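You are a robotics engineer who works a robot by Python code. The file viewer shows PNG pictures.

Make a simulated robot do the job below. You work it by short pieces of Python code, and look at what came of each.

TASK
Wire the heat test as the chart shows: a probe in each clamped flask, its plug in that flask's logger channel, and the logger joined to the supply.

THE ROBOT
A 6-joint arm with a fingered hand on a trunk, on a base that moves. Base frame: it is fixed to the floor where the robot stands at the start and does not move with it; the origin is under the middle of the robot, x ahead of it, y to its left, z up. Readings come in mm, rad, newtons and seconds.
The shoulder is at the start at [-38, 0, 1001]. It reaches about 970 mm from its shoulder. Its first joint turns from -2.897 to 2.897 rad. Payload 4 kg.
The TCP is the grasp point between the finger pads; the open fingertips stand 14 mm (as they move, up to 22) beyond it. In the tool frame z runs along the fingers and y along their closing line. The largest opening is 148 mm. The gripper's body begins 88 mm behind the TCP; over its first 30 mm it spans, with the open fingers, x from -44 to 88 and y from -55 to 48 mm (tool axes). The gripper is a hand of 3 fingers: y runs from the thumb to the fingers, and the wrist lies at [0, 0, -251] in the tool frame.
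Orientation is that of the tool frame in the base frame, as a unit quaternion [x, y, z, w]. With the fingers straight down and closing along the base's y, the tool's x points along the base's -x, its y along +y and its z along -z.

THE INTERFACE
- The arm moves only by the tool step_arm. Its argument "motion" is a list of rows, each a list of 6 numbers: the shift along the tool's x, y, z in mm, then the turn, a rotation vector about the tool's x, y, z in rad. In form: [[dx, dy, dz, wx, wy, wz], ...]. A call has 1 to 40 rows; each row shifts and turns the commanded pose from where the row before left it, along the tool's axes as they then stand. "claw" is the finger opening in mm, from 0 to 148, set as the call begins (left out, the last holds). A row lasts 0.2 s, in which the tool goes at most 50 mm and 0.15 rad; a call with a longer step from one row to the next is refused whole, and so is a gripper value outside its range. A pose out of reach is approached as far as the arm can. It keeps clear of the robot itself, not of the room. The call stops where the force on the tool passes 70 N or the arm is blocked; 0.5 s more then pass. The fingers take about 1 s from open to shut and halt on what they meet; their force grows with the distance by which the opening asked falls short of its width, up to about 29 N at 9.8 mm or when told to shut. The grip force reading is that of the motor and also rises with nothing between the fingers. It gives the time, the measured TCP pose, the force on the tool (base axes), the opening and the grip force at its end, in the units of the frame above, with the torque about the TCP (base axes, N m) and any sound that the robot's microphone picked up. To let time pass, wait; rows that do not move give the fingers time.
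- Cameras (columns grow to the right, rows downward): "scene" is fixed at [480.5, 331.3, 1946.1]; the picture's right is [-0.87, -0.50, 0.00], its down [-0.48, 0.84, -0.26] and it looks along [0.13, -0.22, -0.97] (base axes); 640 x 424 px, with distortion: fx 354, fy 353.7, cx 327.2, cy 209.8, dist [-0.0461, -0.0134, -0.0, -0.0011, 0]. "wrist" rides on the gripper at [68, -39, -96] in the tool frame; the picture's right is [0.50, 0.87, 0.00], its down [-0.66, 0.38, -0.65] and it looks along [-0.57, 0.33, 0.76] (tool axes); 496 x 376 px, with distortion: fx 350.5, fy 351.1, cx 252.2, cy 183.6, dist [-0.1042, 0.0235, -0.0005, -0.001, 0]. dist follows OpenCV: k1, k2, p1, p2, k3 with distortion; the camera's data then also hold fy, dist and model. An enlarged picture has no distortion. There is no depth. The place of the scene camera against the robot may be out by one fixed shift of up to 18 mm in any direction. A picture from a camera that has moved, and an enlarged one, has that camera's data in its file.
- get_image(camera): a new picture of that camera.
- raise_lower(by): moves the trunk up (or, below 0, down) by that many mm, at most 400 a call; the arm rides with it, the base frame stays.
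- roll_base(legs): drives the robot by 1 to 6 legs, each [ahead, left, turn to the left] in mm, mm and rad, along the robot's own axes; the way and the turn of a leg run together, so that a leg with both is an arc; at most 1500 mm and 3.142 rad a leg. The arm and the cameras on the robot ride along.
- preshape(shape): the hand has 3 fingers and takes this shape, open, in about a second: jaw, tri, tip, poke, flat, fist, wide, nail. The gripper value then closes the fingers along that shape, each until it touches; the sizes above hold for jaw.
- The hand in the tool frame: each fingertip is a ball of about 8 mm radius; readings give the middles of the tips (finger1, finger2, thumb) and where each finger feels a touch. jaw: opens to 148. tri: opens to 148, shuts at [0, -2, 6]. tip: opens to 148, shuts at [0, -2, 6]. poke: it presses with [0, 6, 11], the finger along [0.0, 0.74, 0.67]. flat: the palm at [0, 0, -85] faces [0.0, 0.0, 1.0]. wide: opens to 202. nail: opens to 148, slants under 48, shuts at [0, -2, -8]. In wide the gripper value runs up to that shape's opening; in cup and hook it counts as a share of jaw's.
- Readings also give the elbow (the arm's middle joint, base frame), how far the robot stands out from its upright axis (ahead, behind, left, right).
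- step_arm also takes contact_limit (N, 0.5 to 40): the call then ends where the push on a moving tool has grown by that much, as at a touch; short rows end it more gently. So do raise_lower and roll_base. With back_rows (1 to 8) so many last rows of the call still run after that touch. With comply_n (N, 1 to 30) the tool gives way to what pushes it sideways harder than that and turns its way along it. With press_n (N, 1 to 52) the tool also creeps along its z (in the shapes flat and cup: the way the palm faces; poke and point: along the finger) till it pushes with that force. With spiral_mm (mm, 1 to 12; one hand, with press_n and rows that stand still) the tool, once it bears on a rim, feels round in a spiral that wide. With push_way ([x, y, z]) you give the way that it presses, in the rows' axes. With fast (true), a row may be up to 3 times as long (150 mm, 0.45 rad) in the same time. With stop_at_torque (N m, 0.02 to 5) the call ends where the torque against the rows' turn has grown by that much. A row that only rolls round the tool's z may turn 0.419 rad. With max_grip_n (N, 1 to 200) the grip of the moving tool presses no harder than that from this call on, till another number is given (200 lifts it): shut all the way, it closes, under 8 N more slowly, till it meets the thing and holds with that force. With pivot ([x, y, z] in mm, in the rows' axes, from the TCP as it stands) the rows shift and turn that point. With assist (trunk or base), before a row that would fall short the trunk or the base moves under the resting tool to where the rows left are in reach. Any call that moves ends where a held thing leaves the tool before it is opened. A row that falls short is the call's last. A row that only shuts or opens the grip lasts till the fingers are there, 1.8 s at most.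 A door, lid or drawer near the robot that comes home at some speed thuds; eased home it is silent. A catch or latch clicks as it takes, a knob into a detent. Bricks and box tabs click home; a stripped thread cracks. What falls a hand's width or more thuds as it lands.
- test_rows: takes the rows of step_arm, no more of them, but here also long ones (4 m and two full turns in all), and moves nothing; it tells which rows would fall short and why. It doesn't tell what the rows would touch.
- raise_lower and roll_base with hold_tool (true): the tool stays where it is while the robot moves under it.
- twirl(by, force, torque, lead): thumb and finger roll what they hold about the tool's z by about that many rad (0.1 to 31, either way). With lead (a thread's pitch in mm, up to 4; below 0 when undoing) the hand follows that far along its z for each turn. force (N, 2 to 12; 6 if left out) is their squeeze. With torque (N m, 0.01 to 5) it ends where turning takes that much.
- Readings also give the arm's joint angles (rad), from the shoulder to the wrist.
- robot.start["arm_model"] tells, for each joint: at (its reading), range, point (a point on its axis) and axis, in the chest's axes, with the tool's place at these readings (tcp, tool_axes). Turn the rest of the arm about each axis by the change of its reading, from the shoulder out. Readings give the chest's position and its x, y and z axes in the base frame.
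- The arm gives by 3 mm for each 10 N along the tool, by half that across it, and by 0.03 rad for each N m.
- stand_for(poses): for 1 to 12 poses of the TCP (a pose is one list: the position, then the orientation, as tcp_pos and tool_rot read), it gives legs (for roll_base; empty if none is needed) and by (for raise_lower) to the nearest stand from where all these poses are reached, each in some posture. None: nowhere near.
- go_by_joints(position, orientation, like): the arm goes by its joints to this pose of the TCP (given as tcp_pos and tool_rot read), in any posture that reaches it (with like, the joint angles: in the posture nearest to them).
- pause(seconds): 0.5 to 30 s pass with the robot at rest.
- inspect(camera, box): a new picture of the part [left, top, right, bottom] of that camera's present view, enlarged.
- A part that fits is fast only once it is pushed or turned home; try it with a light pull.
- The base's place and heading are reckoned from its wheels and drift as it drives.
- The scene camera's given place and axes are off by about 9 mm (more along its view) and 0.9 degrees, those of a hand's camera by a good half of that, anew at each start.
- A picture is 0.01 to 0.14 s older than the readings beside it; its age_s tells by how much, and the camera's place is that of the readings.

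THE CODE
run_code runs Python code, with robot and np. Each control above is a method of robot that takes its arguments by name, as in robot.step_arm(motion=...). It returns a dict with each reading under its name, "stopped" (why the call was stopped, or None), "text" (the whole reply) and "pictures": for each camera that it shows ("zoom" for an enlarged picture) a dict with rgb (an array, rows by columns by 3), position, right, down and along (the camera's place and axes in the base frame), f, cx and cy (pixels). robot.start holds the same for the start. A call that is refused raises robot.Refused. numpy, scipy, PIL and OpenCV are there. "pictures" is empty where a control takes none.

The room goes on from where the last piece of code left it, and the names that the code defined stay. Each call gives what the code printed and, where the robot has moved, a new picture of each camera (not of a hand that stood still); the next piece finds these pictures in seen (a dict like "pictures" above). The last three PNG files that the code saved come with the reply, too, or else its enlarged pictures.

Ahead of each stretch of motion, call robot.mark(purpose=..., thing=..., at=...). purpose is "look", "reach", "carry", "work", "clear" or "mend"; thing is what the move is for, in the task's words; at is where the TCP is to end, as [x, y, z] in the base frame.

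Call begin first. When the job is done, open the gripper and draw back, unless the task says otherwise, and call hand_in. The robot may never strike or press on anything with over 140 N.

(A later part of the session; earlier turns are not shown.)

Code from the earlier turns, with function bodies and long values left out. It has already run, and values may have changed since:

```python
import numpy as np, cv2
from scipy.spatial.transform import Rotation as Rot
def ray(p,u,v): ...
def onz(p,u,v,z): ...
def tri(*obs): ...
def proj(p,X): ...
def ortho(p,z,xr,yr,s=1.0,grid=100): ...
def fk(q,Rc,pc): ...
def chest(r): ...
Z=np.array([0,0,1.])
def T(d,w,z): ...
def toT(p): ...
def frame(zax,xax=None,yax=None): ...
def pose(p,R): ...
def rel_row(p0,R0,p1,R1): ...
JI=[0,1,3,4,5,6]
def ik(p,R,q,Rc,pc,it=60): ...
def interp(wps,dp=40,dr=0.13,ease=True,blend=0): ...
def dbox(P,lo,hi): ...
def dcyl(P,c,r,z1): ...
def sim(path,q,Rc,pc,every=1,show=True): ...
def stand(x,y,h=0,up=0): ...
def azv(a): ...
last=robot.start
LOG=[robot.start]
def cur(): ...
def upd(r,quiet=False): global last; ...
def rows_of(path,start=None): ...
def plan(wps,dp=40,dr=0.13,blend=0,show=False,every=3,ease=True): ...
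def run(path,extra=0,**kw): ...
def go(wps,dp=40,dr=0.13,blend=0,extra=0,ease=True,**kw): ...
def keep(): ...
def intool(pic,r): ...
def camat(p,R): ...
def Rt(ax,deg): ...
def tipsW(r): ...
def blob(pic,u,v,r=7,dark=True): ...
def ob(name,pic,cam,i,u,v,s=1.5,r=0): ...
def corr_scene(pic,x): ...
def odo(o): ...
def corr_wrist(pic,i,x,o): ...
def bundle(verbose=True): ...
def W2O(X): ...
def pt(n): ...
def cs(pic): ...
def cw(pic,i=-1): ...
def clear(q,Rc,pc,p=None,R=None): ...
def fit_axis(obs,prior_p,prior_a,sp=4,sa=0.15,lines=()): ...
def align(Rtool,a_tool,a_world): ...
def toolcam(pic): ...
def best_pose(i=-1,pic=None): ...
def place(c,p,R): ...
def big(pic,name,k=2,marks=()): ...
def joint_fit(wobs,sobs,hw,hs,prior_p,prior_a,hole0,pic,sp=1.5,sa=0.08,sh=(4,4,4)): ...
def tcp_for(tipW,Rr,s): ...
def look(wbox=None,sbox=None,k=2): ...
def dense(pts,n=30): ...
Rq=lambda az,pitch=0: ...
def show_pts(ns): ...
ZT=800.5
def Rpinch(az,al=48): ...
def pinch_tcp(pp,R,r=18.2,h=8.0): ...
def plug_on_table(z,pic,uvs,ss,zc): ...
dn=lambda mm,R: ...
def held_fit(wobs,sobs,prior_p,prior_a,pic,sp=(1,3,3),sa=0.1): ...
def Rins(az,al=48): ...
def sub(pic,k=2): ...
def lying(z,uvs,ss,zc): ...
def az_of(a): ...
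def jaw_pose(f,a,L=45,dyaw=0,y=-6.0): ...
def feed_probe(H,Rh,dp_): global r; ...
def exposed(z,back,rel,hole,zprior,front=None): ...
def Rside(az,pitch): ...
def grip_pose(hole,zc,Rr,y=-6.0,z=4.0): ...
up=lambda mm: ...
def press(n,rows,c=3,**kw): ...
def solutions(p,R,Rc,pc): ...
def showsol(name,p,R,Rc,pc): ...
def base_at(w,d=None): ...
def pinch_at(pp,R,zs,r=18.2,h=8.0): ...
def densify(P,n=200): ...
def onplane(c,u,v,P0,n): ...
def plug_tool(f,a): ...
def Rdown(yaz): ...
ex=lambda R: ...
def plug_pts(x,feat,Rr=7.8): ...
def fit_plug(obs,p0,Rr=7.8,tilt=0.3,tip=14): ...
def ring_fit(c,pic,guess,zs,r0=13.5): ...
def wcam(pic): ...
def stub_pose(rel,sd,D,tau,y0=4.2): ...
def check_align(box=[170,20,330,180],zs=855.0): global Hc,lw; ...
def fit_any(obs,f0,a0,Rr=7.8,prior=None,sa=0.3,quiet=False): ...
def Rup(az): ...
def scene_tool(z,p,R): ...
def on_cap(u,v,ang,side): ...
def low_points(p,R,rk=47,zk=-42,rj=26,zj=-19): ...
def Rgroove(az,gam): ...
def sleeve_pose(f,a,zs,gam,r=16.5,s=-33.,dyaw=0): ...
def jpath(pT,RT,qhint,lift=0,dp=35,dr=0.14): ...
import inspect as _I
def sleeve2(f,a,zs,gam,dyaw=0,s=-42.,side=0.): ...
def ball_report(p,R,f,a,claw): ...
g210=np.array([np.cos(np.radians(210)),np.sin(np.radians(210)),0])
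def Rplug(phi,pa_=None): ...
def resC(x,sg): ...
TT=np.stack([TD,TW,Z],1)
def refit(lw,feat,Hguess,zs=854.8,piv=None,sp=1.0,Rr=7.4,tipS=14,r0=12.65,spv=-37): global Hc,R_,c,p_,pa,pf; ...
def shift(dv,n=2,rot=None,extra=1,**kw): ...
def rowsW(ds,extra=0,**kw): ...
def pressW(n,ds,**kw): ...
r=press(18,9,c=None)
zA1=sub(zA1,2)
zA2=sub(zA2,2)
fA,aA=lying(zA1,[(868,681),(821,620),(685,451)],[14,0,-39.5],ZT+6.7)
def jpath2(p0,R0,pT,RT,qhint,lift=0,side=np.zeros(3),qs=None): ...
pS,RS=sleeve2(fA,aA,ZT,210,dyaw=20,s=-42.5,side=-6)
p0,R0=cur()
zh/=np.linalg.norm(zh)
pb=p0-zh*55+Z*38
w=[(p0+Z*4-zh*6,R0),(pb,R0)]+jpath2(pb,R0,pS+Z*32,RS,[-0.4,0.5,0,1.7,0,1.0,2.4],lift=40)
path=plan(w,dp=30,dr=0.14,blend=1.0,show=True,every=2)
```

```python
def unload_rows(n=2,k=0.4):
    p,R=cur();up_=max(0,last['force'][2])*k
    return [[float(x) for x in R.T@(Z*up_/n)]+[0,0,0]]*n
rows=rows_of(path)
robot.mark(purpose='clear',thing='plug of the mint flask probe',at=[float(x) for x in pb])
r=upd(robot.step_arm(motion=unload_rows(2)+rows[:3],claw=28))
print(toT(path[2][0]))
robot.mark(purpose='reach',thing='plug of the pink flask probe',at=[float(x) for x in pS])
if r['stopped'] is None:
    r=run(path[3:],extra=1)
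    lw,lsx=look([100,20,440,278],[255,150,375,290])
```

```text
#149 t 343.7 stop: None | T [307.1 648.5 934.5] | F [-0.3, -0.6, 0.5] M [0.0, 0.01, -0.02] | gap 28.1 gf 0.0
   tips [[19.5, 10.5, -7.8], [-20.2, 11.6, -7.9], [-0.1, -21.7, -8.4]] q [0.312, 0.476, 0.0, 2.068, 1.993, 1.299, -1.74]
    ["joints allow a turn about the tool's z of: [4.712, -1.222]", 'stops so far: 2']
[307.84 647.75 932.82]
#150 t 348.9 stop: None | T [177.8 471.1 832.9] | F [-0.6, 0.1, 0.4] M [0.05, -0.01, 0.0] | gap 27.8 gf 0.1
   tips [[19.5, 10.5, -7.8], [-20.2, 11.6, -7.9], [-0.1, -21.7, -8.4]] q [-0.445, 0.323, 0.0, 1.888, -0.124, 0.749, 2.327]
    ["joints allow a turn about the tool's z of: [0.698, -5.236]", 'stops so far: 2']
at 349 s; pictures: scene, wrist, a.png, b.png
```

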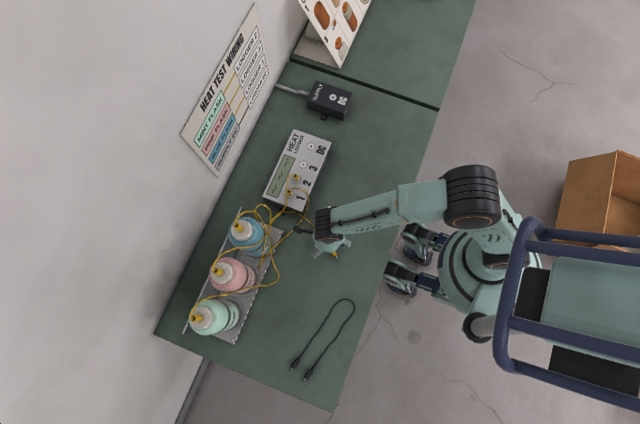

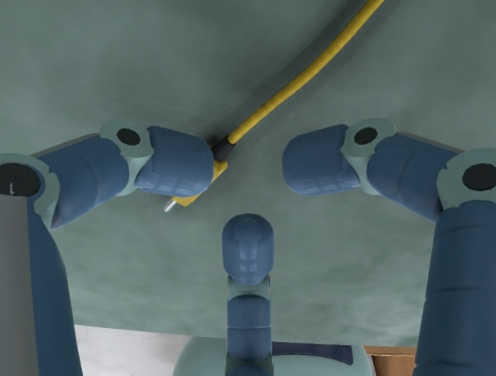

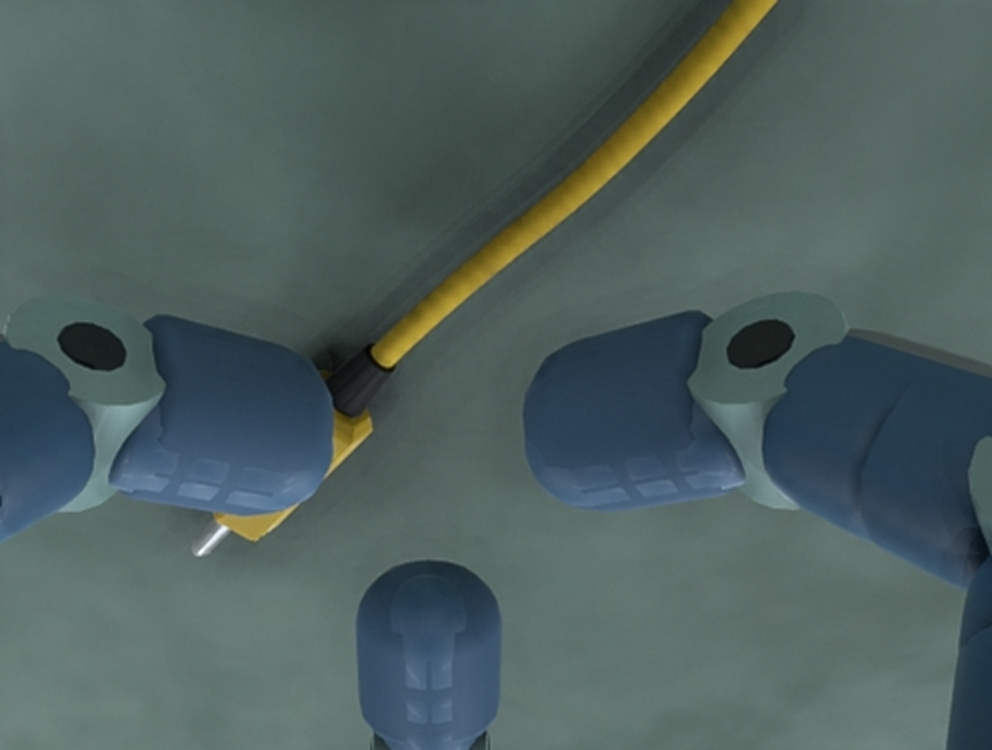

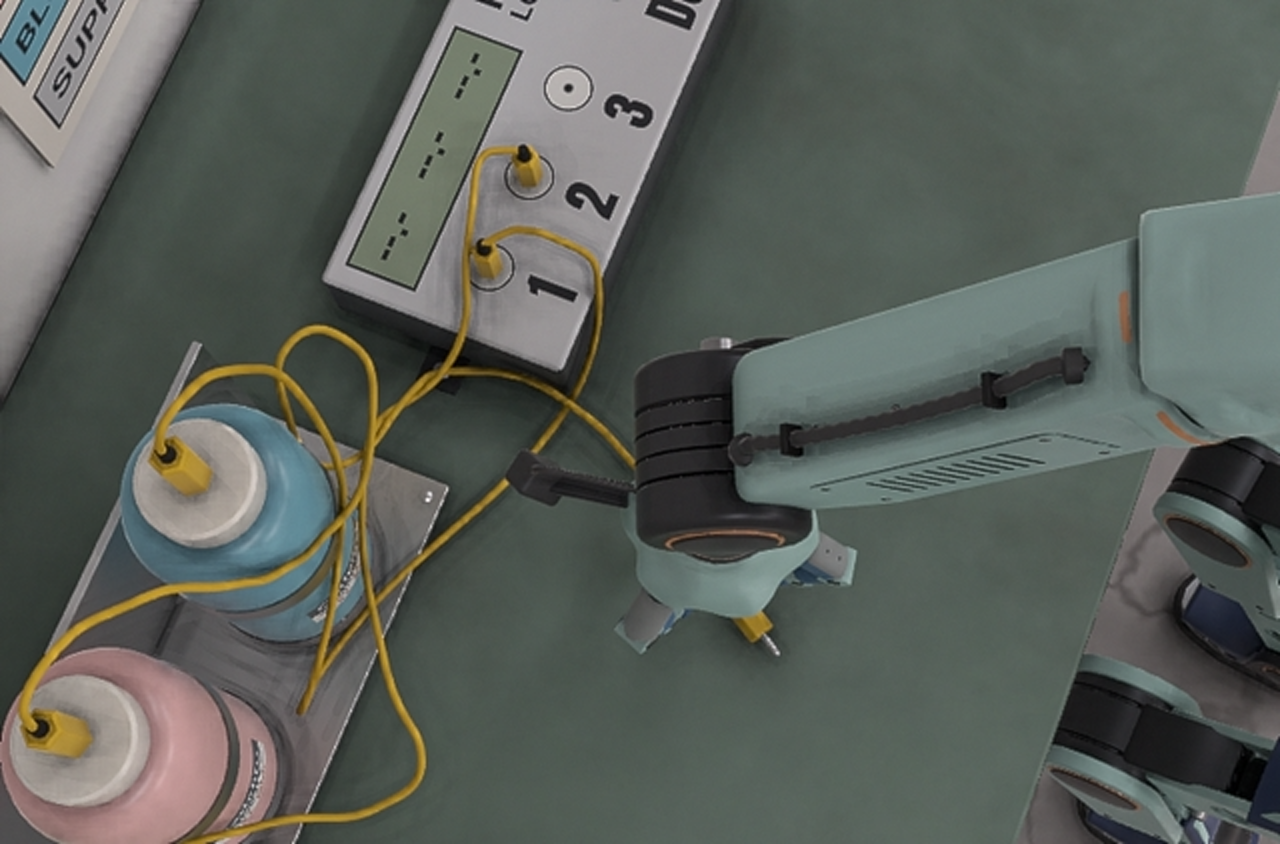

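```python
c,p_,R_=wcam(lw)
Xe=onz(c,381,357,ZT+6.7);Xt=onz(c,197,552,ZT+6.7)
print('end',toT(Xe).round(1),'tip',toT(Xt).round(1),'len',np.linalg.norm(Xe-Xt),'az',az_of(Xt-Xe))
print('expected end',toT(fA-39.5*aA).round(1),'tip',toT(fA+14*aA).round(1))
aA2=(Xt-Xe)/np.linalg.norm(Xt-Xe);fA2=Xe+39.5*aA2
for uv in((450,296),(500,256),(600,170)):
    for z_ in (3,6):
        d=onz(c,*uv,ZT+z_)-fA2;print('cord',z_,round(d@aA2,1),round(d@azv(az_of(aA2)+90),1))
```

```text
end [177.6 465.8 807.2] tip [132.2 438.2 807.2] len 53.094418542932736 az -148.61793865817796
expected end [176.8 466.3 807.2] tip [131.  438.5 807.2]
cord 3 -52.3 -2.7
cord 6 -53.6 -1.5
cord 3 -61.8 -4.0
cord 6 -62.9 -2.8
cord 3 -79.8 -5.8
cord 6 -80.4 -4.6
at 349 s; pictures: none, as the robot has not moved
```

```python
fA,aA=fA2,aA2
pS,RS=sleeve2(fA,aA,ZT,210,dyaw=23,s=-42.5,side=-7.3)
ball_report(pS,RS,fA,aA,28)
p0,R0=cur();dlt=p0-p_
robot.mark(purpose='reach',thing='plug of the pink flask probe',at=[float(x) for x in pS])
path=plan([(pS+dlt+Z*16,RS),(pS+dlt-Z*1.5,RS)],dp=6,dr=0.1,ease=False)
r=run(path,contact_limit=2.5)
lw,=look([110,70,410,297],None)
```

```text
f1 s -62.8 lat -15.9 gap to body 26.2
f2 s -24.9 lat -20.5 gap to body 4.7
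th s -39.8 lat 14.5 gap to body 4.3
rows 6 worst (7, 'knuckle', 'table', 5) max dq [0.   0.01 0.   0.   0.01 0.02]
#151 t 351.1 stop: stopped in row 6: the force on the tool changed by as much as was asked; the commanded pose now lies on the row's line, as far along as the tool got | T [176.3 474.8 799.1] | F [-0.1, 0.0, 1.4] M [-0.01, 0.03, 0.01] | gap 28.0 gf 0.1
   tips [[19.1, 10.7, -8.3], [-18.9, 10.8, -8.7], [-0.1, -21.7, -8.4]] q [-0.431, 0.384, 0.0, 1.904, -0.117, 0.682, 2.365]
    ['touch: [-, [-13.7, 12.9, 0.2], -]', "joints allow a turn about the tool's z of: [0.524, -5.411]", 'stops so far: 2', "stopped in row 6: the force on the tool changed by as much as was asked; the commanded pose now lies on the row's line, as far along as the tool got"]
at 351 s; pictures: scene, wrist, a.png
```

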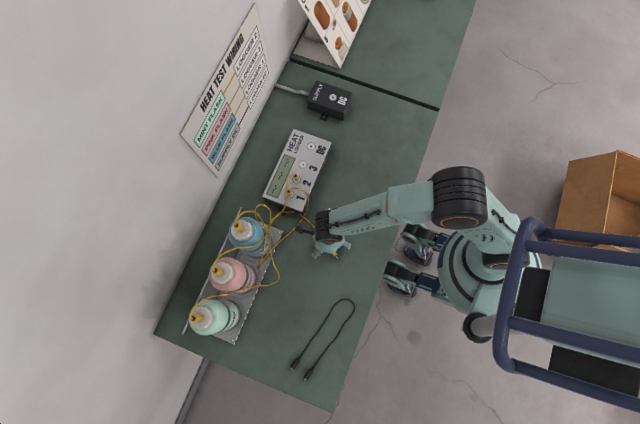

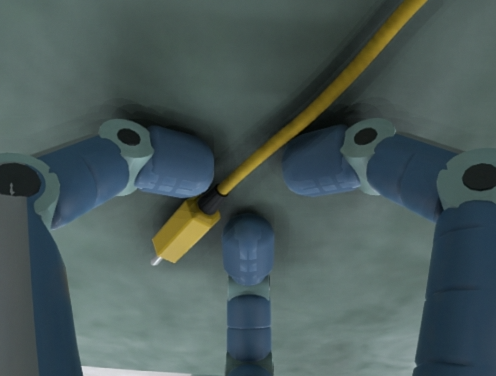

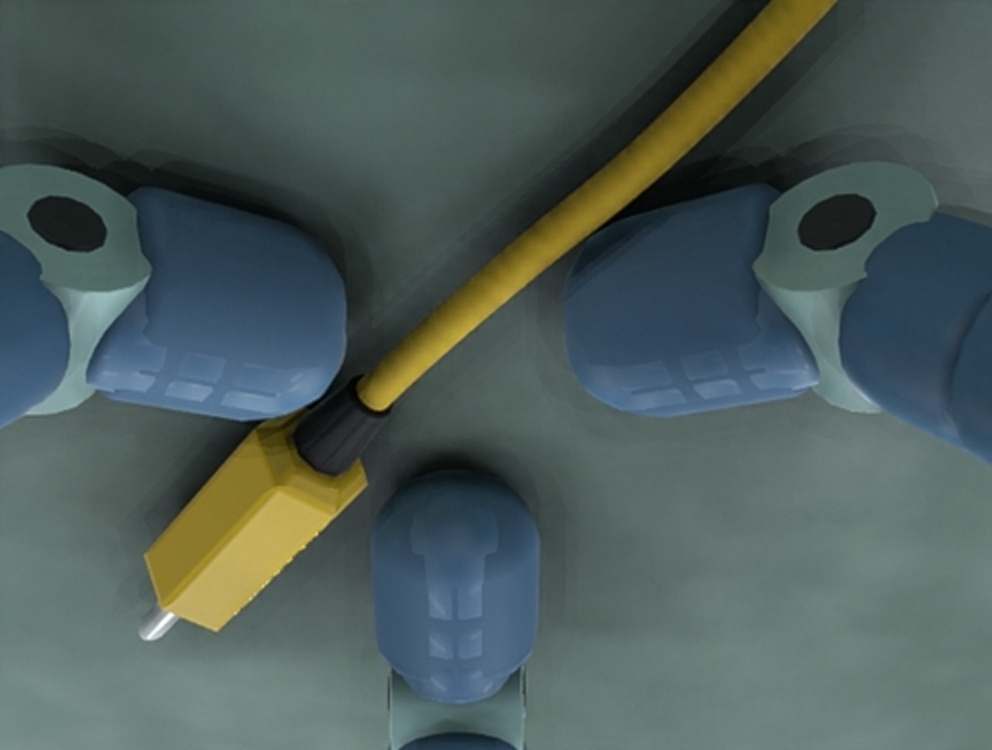

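```python
r=upd(robot.step_arm(motion=[[0]*6]*5,claw=0,max_grip_n=10))
lw,=look([90,70,390,297],None)
```

```text
#152 t 352.8 stop: None | T [176.5 472.8 801.4] | F [0.7, -0.5, 3.9] M [-0.01, -0.01, -0.02] | gap 3.6 gf 3.5
   tips [[4.0, 2.7, -7.6], [-10.9, 4.5, -7.8], [-0.3, -14.2, -6.4]] q [-0.431, 0.382, 0.0, 1.904, -0.117, 0.684, 2.365]
    ['mean force: [0.15, -0.02, 1.14]', 'touch: [[3.9, 2.4, 0.7], -, -]', "joints allow a turn about the tool's z of: [0.524, -5.411]", 'stops so far: 2']
at 353 s; pictures: scene, wrist, a.png
```

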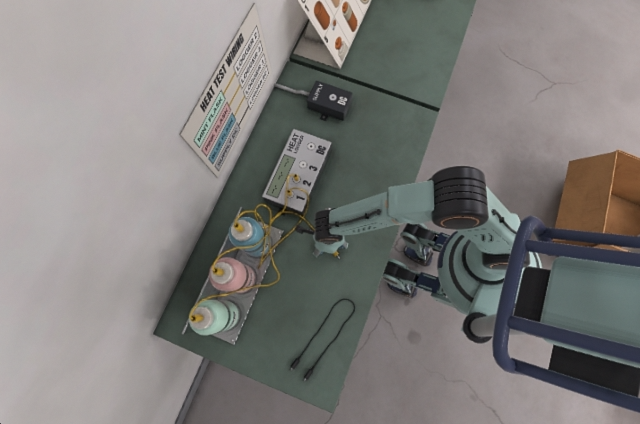

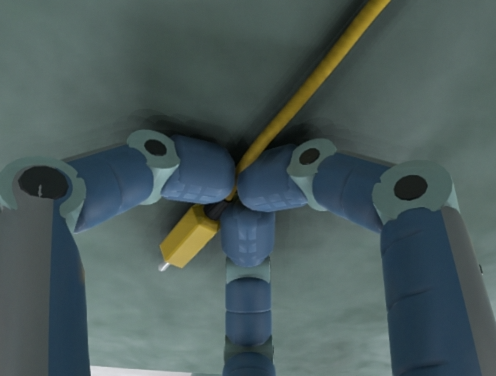

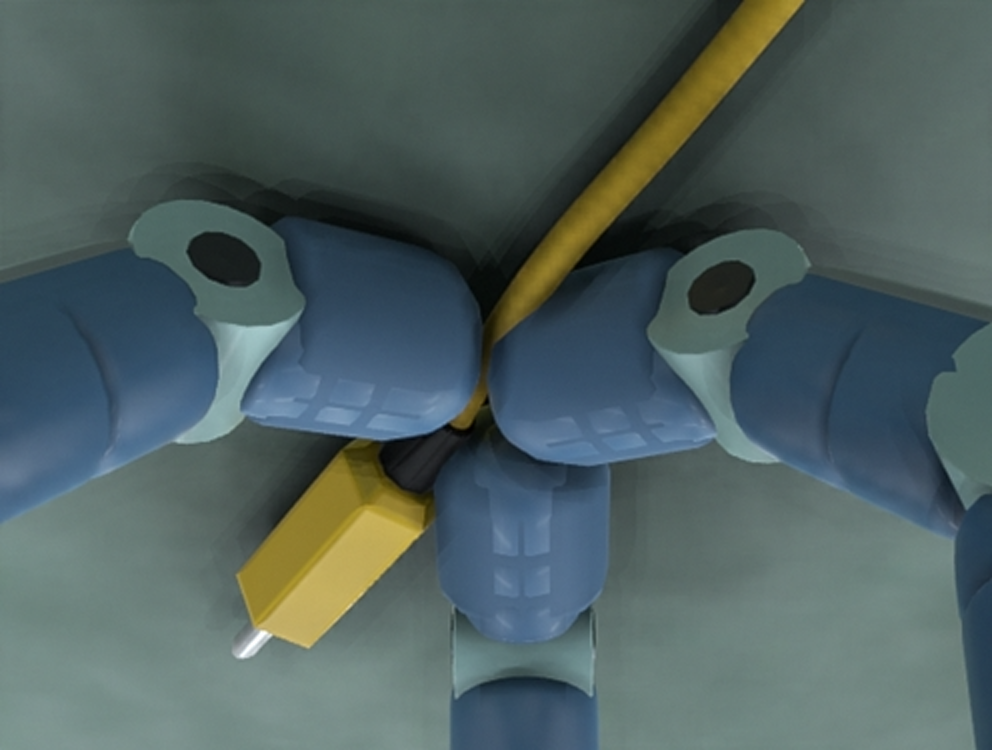

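```python
r=upd(robot.pause(seconds=0.5))
lw,=look([130,110,330,262],None)
```

```text
#153 t 353.4 stop: None | T [176.5 473.5 799.9] | F [-0.4, 0.2, 1.6] M [0.02, 0.03, 0.0] | gap 2.2 gf 8.5
   tips [[4.5, 2.6, -8.1], [-7.6, 3.7, -8.4], [-0.1, -12.5, -7.6]] q [-0.431, 0.384, 0.0, 1.904, -0.117, 0.684, 2.365]
    ['mean force: [0.25, -0.52, 1.7]', 'touch: [-, -, [-3.4, -8.2, -3.4]]', 'stops so far: 2']
at 353 s; pictures: scene, wrist, a.png
```

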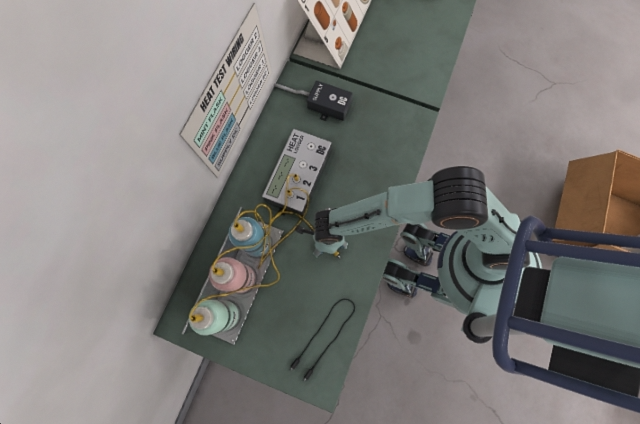

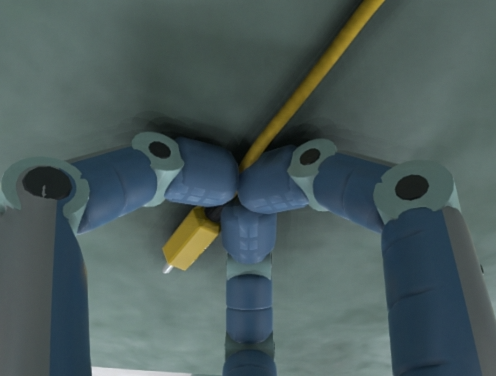

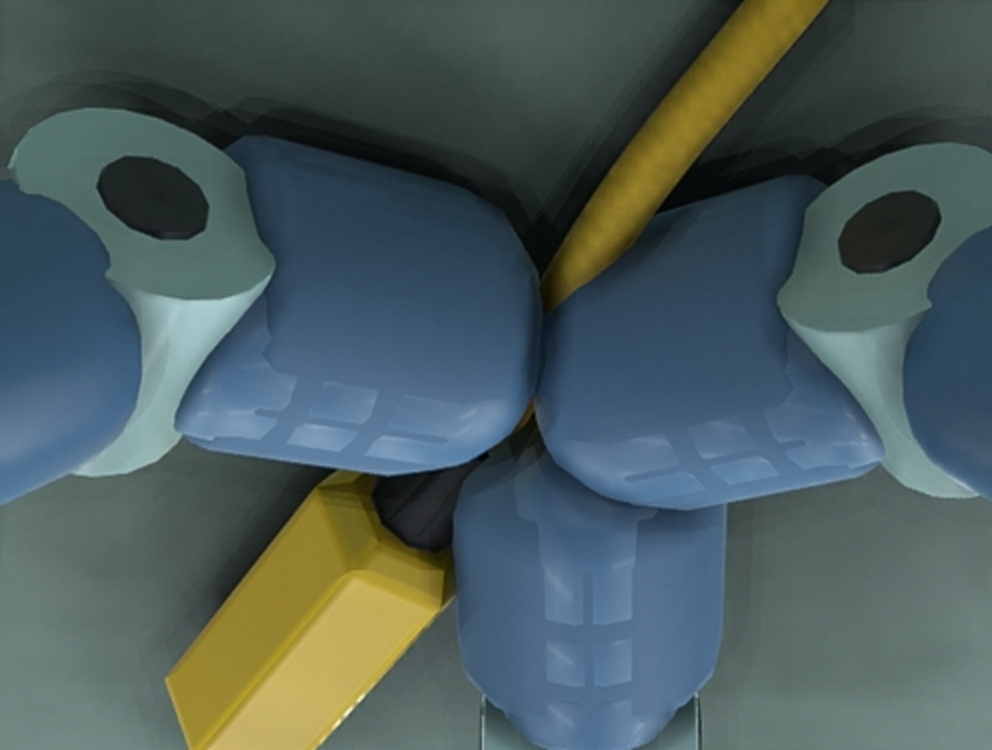

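```python
lw,=look([140,160,300,281],None)
```

```text
at 353 s; pictures: a.png
```

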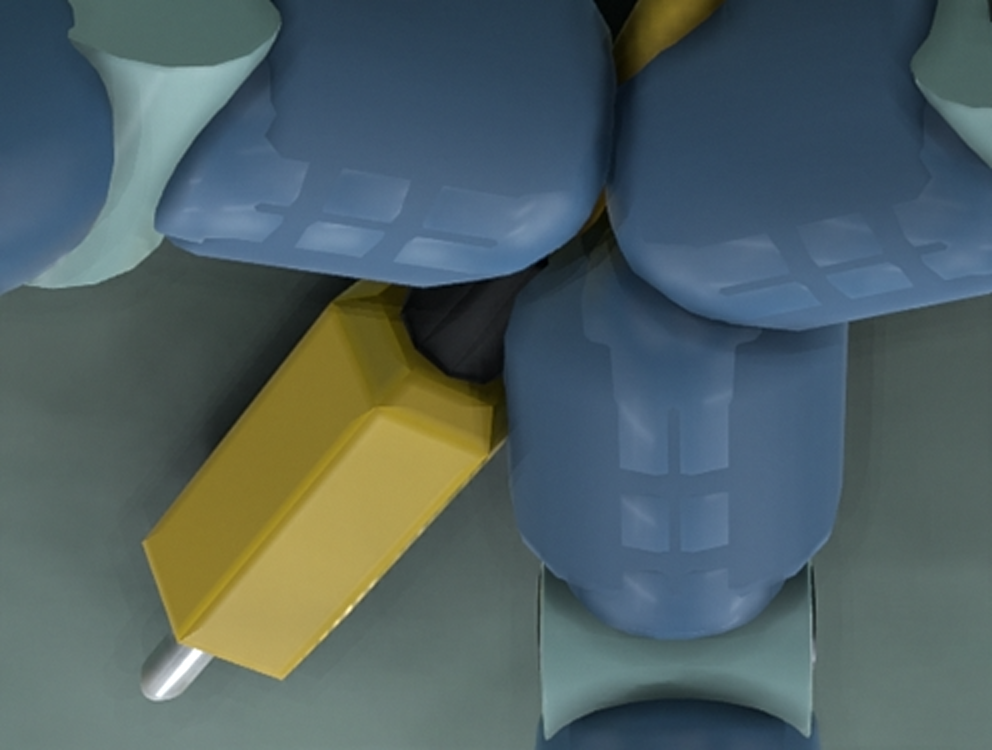

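```python
c,p_,R_=wcam(lw);ct=toolcam(lw)
obs=[(ct,12.2,None,160,680,3.),(ct,-1.1,0,143,543,2.),(ct,-1.1,1,180,641,2.),(ct,-1.1,2,283,680,2.),(ct,-27.8,0,332,303,3.),(ct,-27.8,1,373,406,2.),(ct,-27.8,2,489,454,3.)]
f1,a1=fit_any(obs,g210*42+[0,0,-6],g210,Rr=7.4)
print('az in tool',np.degrees(np.arctan2(a1[1],a1[0]))%360)
for s_ in (14,0,-29.9,-35,-39.5): print(s_,(f1+s_*a1).round(1),'height',(p_+R_@(f1+s_*a1))[2].round(1))
for nm,b in zip(('f1','f2','th'),np.array(last['fingertips'])):
    d=b-f1;s_=d@a1;print(nm,'s',s_.round(1),'dist',np.linalg.norm(d-s_*a1).round(1),(d-s_*a1).round(1))
print('B case:')
for nm,b in zip(('f1','f2','th'),np.array(LOG[143]['fingertips'])):
    fb,ab=np.array([-36.1,-25.6,-7.9]),np.array([-0.819,-0.572,-0.043]);d=b-fb;s_=d@ab;print(nm,'s',s_.round(1),'dist',np.linalg.norm(d-s_*ab).round(1),(d-s_*ab).round(1))
```

```text
front [-44.9  -6.8  -6.4] +- [1.1 0.3 0.8] axis [-0.998, -0.068, -0.004] +- [0.3 0.5] rms 0.65
az in tool 183.8762612403561
14 [-58.9  -7.7  -6.4] height 807.3
0 [-44.9  -6.8  -6.4] height 807.1
-29.9 [-15.1  -4.7  -6.3] height 806.7
-35 [-10.   -4.4  -6.2] height 806.6
-39.5 [-5.5 -4.1 -6.2] height 806.5
f1 s -49.9 dist 6.3 [-0.4  6.  -1.9]
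f2 s -37.9 dist 8.2 [-0.5  7.9 -2.2]
th s -44.3 dist 8.9 [ 0.6 -8.7 -1.4]
B case:
f1 s -51.1 dist 0.6 [ 0.1 -0.1 -0.6]
f2 s -38.4 dist 8.3 [-4.6  6.7 -1.1]
th s -38.1 dist 9.2 [ 4.9 -6.7 -3.9]
at 353 s; pictures: none, as the robot has not moved
```

```python
fA=p_+R_@f1;aA=R_@a1;aA[2]=0;aA/=np.linalg.norm(aA)
pS,RS=sleeve2(fA,aA,p_[2]+0.2,210,dyaw=-3,s=-40.8,side=0.5)
ball_report(pS,RS,fA,aA,17)
p0,R0=cur();dlt=p0-p_;dR=R0@R_.T
print(((pS-p_)@TT).round(1))
robot.mark(purpose='mend',thing='plug of the pink flask probe',at=[float(x) for x in pS])
path=plan([(pS+dlt,dR@RS)],dp=6,dr=0.11,ease=False)
r=upd(robot.step_arm(motion=[[0]*6]+rows_of(path)+[[0]*6],claw=17))
lw,=look([110,90,390,302],None)
```

```text
f1 s -57.3 lat 1.4 gap to body 19.8
f2 s -33.3 lat -14.2 gap to body -0.6
th s -31.8 lat 14.3 gap to body -1.1
[-1.9 -5.8  0.2]
rows 5 worst (7, 'knuckle', 'table', 0) max dq [0.  0.  0.  0.  0.  0.1]
#154 t 355.6 stop: None | T [174.3 467.  801.5] | F [0.2, 0.3, -0.2] M [0.0, -0.04, 0.0] | gap 17.9 gf 0.1
   tips [[13.4, 8.8, -7.7], [-13.8, 8.7, -7.8], [0.2, -17.3, -8.3]] q [-0.45, 0.38, 0.0, 1.911, -0.14, 0.677, 1.895]
    ["joints allow a turn about the tool's z of: [1.047, -4.887]", 'stops so far: 2']
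at 356 s; pictures: scene, wrist, a.png
```

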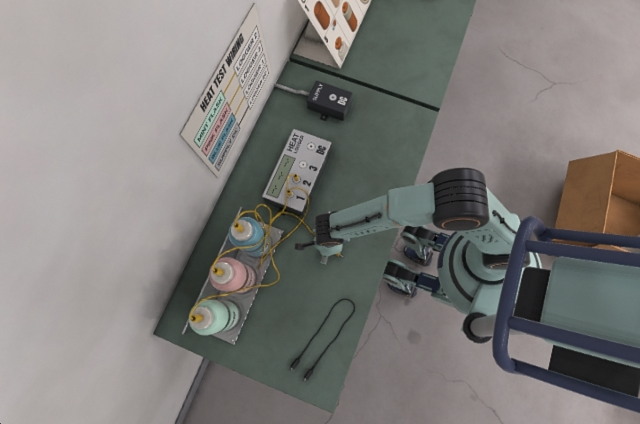

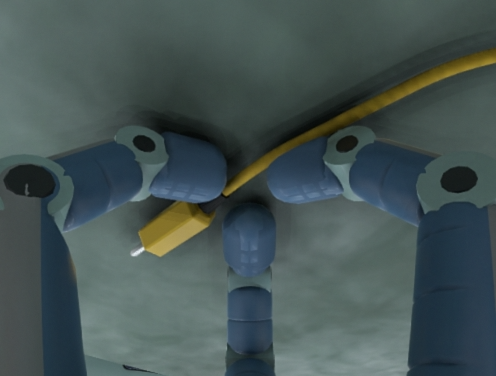

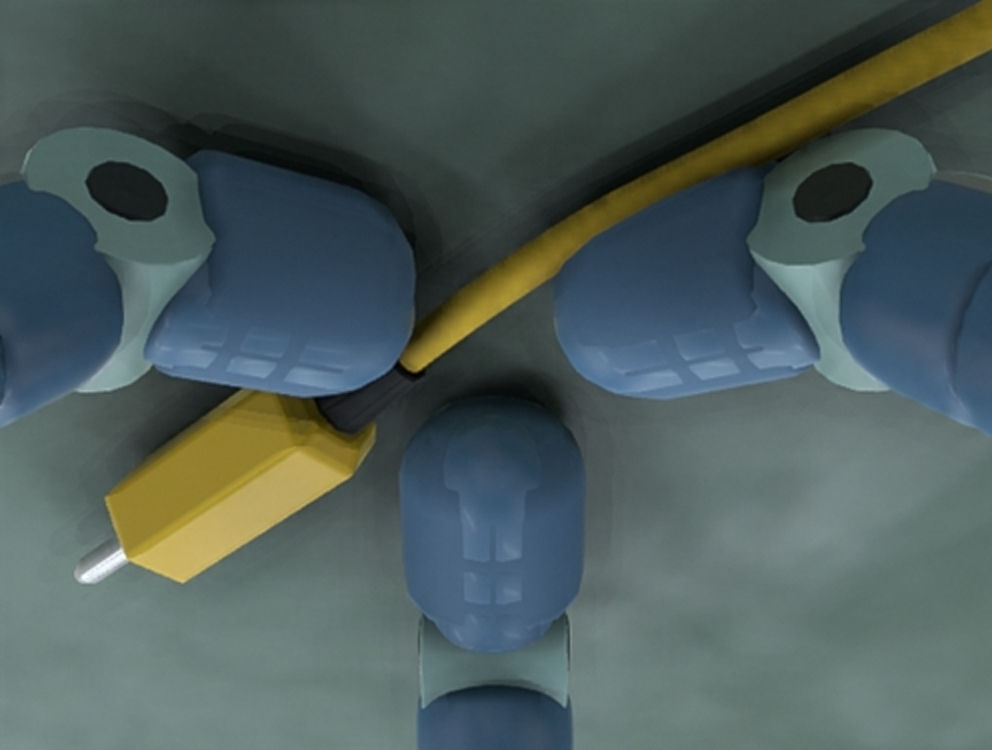

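```python
def fit_tool(lw,feat,f0,a0,Rr=7.4,ss=(14,0,-29.9,-39.5)):
    global c,p_,R_
    c,p_,R_=wcam(lw);ct=toolcam(lw)
    f1,a1=fit_any([(ct,)+tuple(f) for f in feat],f0,a0,Rr=Rr)
    print('az in tool',np.degrees(np.arctan2(a1[1],a1[0]))%360)
    for s_ in ss: print(s_,(f1+s_*a1).round(1),'height',(p_+R_@(f1+s_*a1))[2].round(1))
    for nm,b in zip(('f1','f2','th'),np.array(last['fingertips'])):
        d=b-f1;s_=d@a1;print(nm,'s',s_.round(1),'dist',np.linalg.norm(d-s_*a1).round(1),(d-s_*a1).round(1))
    return f1,a1
f1,a1=fit_tool(lw,[(12.2,None,87,572,2.),(-1.1,0,105,497,1.5),(-1.1,1,126,559,1.5),(-1.1,2,183,583,1.5),(-27.8,1,299,446,2.),(-27.8,2,353,473,2.),(-39.5,None,411,364,3.)],g210*42+[0,0,-6],g210)
```

```text
front [-40.5 -19.6  -6.5] +- [1.1 0.2 0.8] axis [-0.938, -0.346, -0.013] +- [0.5 0.7] rms 0.78
az in tool 200.27407285965612
14 [-53.6 -24.4  -6.7] height 807.6
0 [-40.5 -19.6  -6.5] height 807.4
-29.9 [-12.4  -9.2  -6.1] height 807.1
-39.5 [-3.4 -5.9 -6. ] height 806.9
f1 s -60.3 dist 8.2 [-2.7  7.5 -2. ]
f2 s -34.8 dist 17.4 [-6.  16.2 -1.7]
th s -38.9 dist 12.2 [  4.2 -11.2  -2.3]
at 356 s; pictures: none, as the robot has not moved
```

```python
d=g210*8.0+np.array([0.5,-0.87,0])*1.0
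r=upd(robot.step_arm(motion=[[float(d[0]/3),float(d[1]/3),0.15,0,0,0]]*3,claw=11))
lw,=look([110,90,390,302],None)
```

```text
#155 t 356.9 stop: None | T [168.1 464.1 800.4] | F [1.0, -0.5, -0.6] M [0.0, 0.04, 0.02] | gap 9.3 gf 3.8
   tips [[6.2, 5.3, -11.0], [-5.6, 4.1, -11.7], [-0.3, -12.0, -9.3]] q [-0.463, 0.372, 0.0, 1.93, -0.145, 0.667, 1.916]
    ['touch: [-, [-5.6, 0.8, -9.0], -]', "joints allow a turn about the tool's z of: [1.047, -4.887]", 'stops so far: 2']
at 357 s; pictures: scene, wrist, a.png
```

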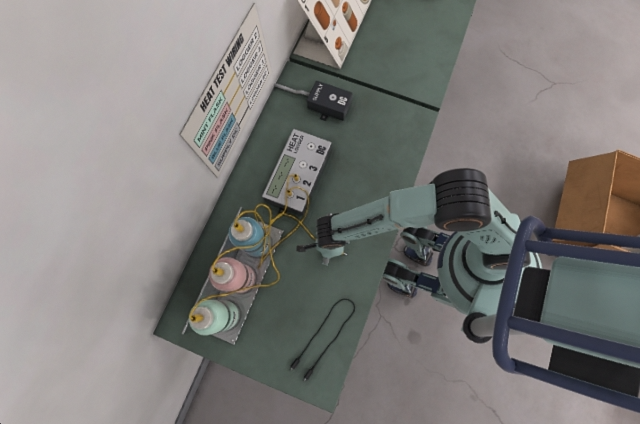

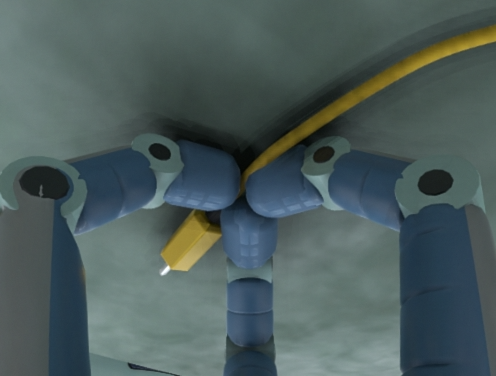

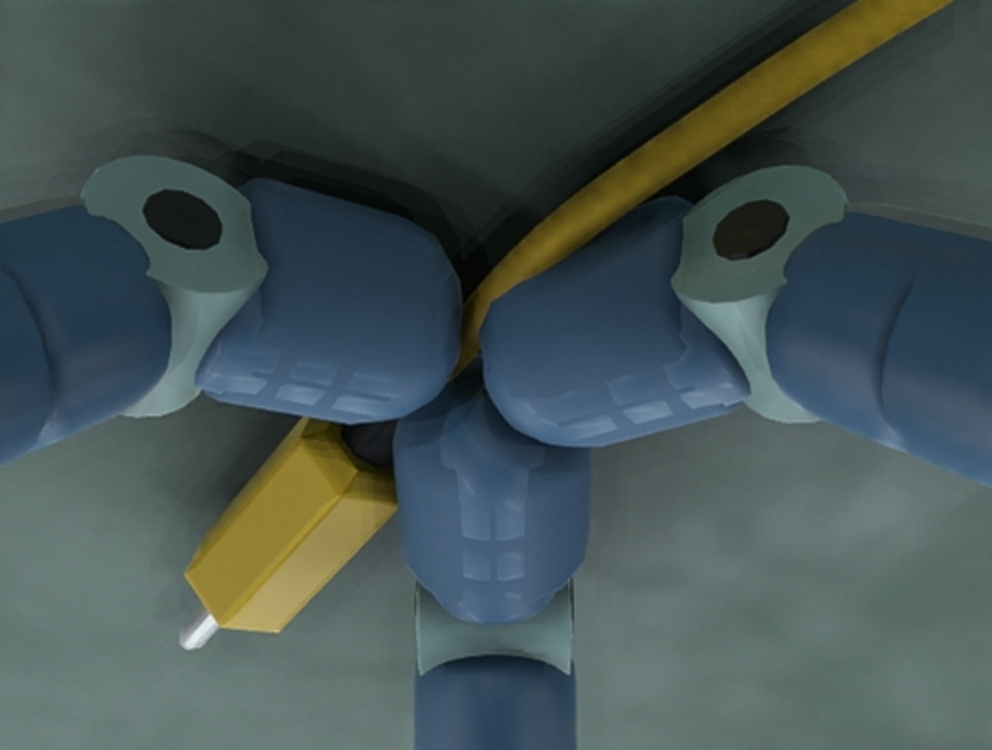

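```python
f1,a1=fit_tool(lw,[(12.2,None,191,637,2.),(-1.1,0,185,575,1.5),(-1.1,1,219,629,1.5),(-1.1,2,277,632,1.5),(-27.8,0,300,436,3.),(-27.8,1,341,495,3.)],g210*42+[0,0,-6],g210)
ct=toolcam(lw)
for uv in((470,330),(490,290),(540,240),(650,170),(800,70)):
    print([onplane(ct,*uv,np.array([0,0,z_]),np.array([0,0,1.])).round(1) for z_ in(-4,-7)])
```

```text
front [-44.5  -7.6  -7.7] +- [1.7 0.5 1.2] axis [-0.994, -0.102, -0.023] +- [0.6 0.9] rms 0.6
az in tool 185.88127936918912
14 [-58.5  -9.   -8. ] height 808.4
0 [-44.5  -7.6  -7.7] height 808.1
-29.9 [-14.8  -4.5  -7.1] height 807.4
-39.5 [-5.3 -3.5 -6.8] height 807.2
f1 s -51.7 dist 8.8 [-0.7  7.6 -4.4]
f2 s -39.8 dist 9.1 [-0.7  7.6 -4.9]
th s -43.5 dist 9.3 [ 1.  -8.9 -2.6]
[array([ 1.3, -1.5, -4. ]), array([ 3.6, -2.7, -7. ])]
[array([ 6.8, -2.3, -4. ]), array([ 8.9, -3.5, -7. ])]
[array([14.5, -1.1, -4. ]), array([16.3, -2.4, -7. ])]
[array([26.1,  3.5, -4. ]), array([27.6,  2.1, -7. ])]
[array([40.8,  8.9, -4. ]), array([41.8,  7.3, -7. ])]
at 357 s; pictures: none, as the robot has not moved
```

```python
d=a1*6.5;d[2]=0
r=upd(robot.step_arm(motion=[[0]*6,[0]*6]+[[float(d[0]/2),float(d[1]/2),0,0,0,0]]*2,claw=31))
lw,=look([110,90,390,302],None)
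```

```text
#156 t 358.7 stop: None | T [160.7 464.  800.3] | F [0.8, 0.8, 0.0] M [0.0, 0.0, -0.03] | gap 30.2 gf 0.1
   tips [[21.0, 11.9, -9.1], [-19.8, 11.7, -8.4], [0.0, -23.4, -7.7]] q [-0.466, 0.36, 0.0, 1.955, -0.148, 0.654, 1.925]
    ["joints allow a turn about the tool's z of: [1.047, -4.887]", 'stops so far: 2']
at 359 s; pictures: scene, wrist, a.png
```

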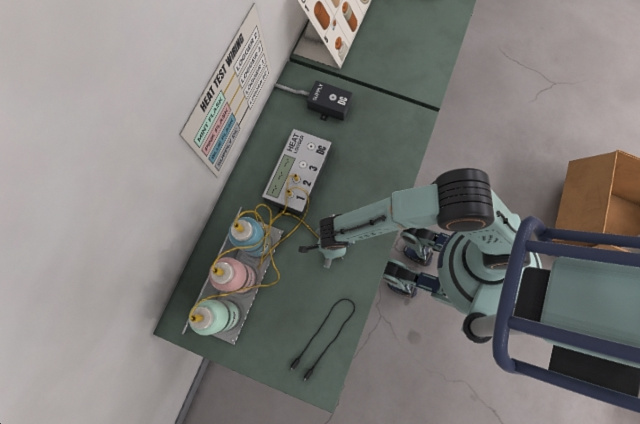

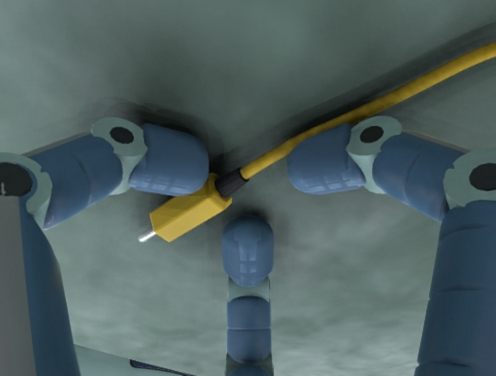

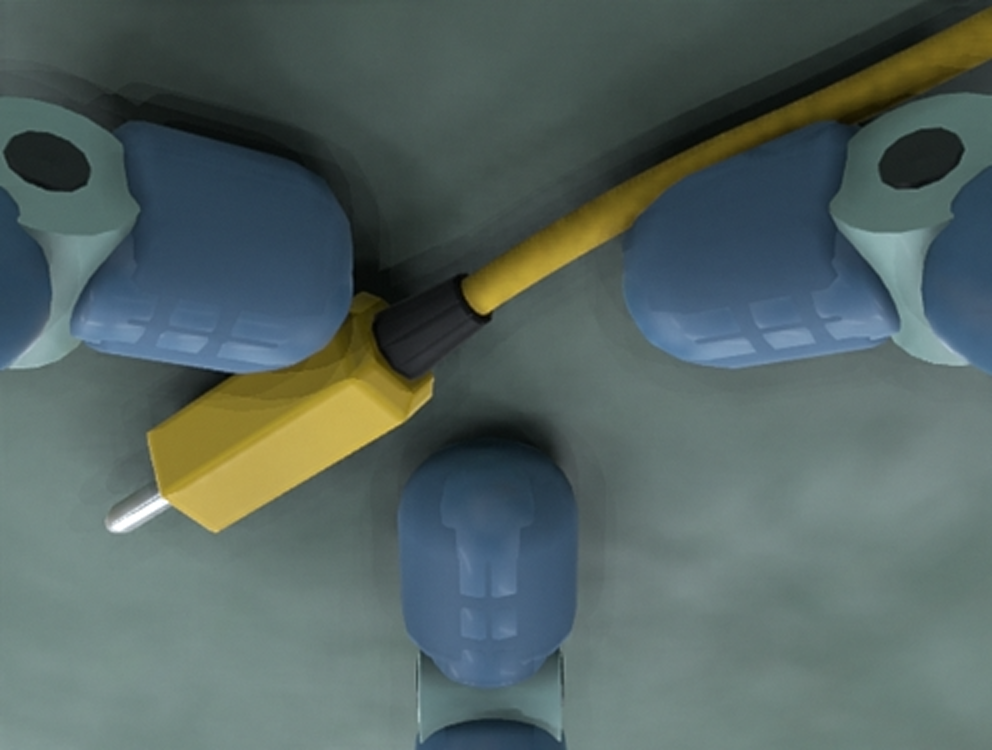

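```python
f1,a1=fit_tool(lw,[(12.2,None,118,521,2.),(-1.1,0,147,434,1.5),(-1.1,1,162,498,1.5),(-1.1,2,217,533,1.5),(-27.8,1,352,377,2.),(-27.8,2,407,418,2.),(-39.5,None,478,299,3.)],g210*42+[0,0,-6],g210)
ct=toolcam(lw)
for uv in((560,240),(620,203),(700,157),(800,112),(950,52)):
    print([onplane(ct,*uv,np.array([0,0,z_]),np.array([0,0,1.])).round(1) for z_ in(-3,-6)])
```

```text
front [-29.3 -18.9  -7. ] +- [0.9 0.2 0.7] axis [-0.928, -0.372, -0.011] +- [0.5 0.7] rms 0.55
az in tool 201.85763942616435
14 [-42.3 -24.1  -7.2] height 807.7
0 [-29.3 -18.9  -7. ] height 807.6
-29.9 [-1.5 -7.8 -6.7] height 807.4
-39.5 [ 7.4 -4.2 -6.6] height 807.3
f1 s -58.1 dist 10.2 [-3.6  9.2 -2.7]
f2 s -20.2 dist 24.9 [-9.2 23.1 -1.6]
th s -25.5 dist 15.1 [  5.6 -14.   -1. ]
[array([14.8,  0.9, -3. ]), array([16.6, -0.4, -6. ])]
[array([21.2,  3.6, -3. ]), array([22.8,  2.2, -6. ])]
[array([29. ,  7.1, -3. ]), array([30.4,  5.6, -6. ])]
[array([37.2, 12. , -3. ]), array([38.3, 10.4, -6. ])]
[array([48.1, 19.4, -3. ]), array([48.9, 17.5, -6. ])]
at 359 s; pictures: none, as the robot has not moved
```

```python
r=upd(robot.step_arm(motion=[[3,0.5,0,0,0,0]]*2))
robot.mark(purpose='reach',thing='plug of the pink flask probe',at=[float(x) for x in cur()[0]])
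r=upd(robot.step_arm(motion=[[0]*6]*7,claw=0,max_grip_n=10))
lw,=look([110,90,390,302],None)
```

```text
#157 t 359.5 stop: None | T [166.8 464.3 800.2] | F [-0.7, 0.2, 0.5] M [0.05, 0.02, 0.04] | gap 30.4 gf 0.0
   tips [[21.0, 11.9, -9.1], [-19.9, 10.2, -8.0], [0.0, -23.4, -7.7]] q [-0.463, 0.372, 0.0, 1.934, -0.145, 0.667, 1.916]
    ['touch: [-, [-15.4, 10.8, 0.1], -]', "joints allow a turn about the tool's z of: [1.047, -4.887]", 'stops so far: 2']
#158 t 362.0 stop: None | T [167.1 464.3 800.3] | F [0.0, -0.9, 0.6] M [0.0, 0.01, 0.0] | gap 5.1 gf 0.1
   tips [[3.6, 1.8, -8.7], [-9.8, 5.6, -9.0], [-0.4, -14.3, -8.4]] q [-0.463, 0.37, 0.0, 1.934, -0.145, 0.665, 1.916]
    ['mean force: [0.12, 0.03, 0.53]', "joints allow a turn about the tool's z of: [1.047, -4.887]", 'stops so far: 2']
at 362 s; pictures: scene, wrist, a.png
```

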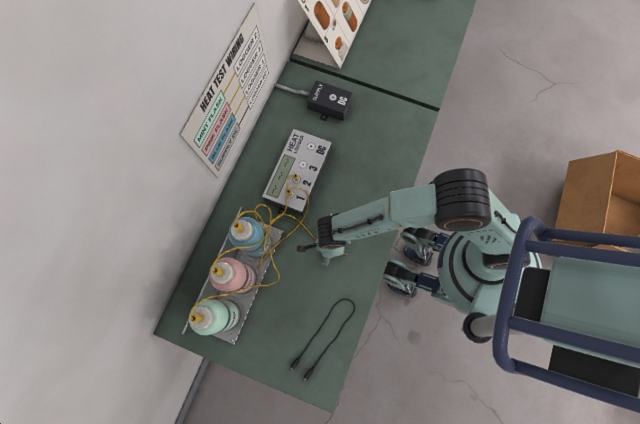

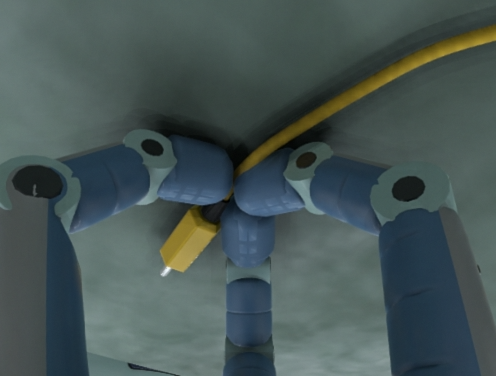

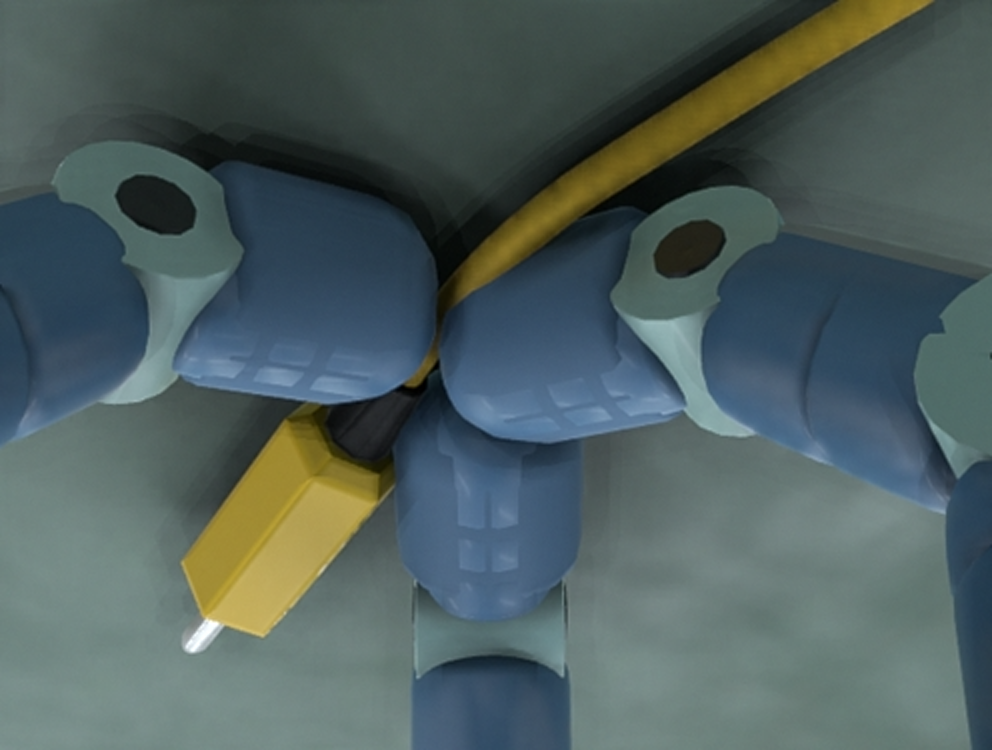

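```python
L=LOG[156];pL=np.array(L['tcp_pos']);RL=Rot.from_quat(L['tool_rot']).as_matrix()
JW=pL+RL@np.array([7.4,-4.2,-6.6]);aW=RL@a1;print(toT(JW),az_of(aW))
p0,R0=cur()
RS=Rgroove(az_of(aW)+29,210);pS=JW-RS@np.array([1.5,-7,0]);pS[2]=p0[2]
print(((pS-p0)@TT).round(1))
robot.mark(purpose='mend',thing='plug of the pink flask probe',at=[float(x) for x in pS])
path=plan([(pS,RS)],dp=6,dr=0.12,ease=False)
r=upd(robot.step_arm(motion=[[0]*6]+rows_of(path)+[[0]*6],claw=34))
lw,=look([110,90,390,302],None)
```

```text
[167.72 459.22 806.9 ] -162.4921896643169
[-2.8  1.2  0. ]
rows 4 worst (8, 'knuckle', 'table', 0) max dq [0.   0.   0.   0.   0.   0.09]
#159 t 364.1 stop: None | T [166.4 464.4 799.3] | F [-0.3, -0.3, -0.3] M [0.0, 0.01, -0.02] | gap 33.9 gf 0.1
   tips [[20.0, 12.4, -7.9], [-21.8, 11.7, -8.5], [-0.1, -25.7, -8.1]] q [-0.461, 0.367, 0.0, 1.941, -0.143, 0.661, 2.279]
    ["joints allow a turn about the tool's z of: [0.698, -5.236]", 'stops so far: 2']
at 364 s; pictures: scene, wrist, a.png
```

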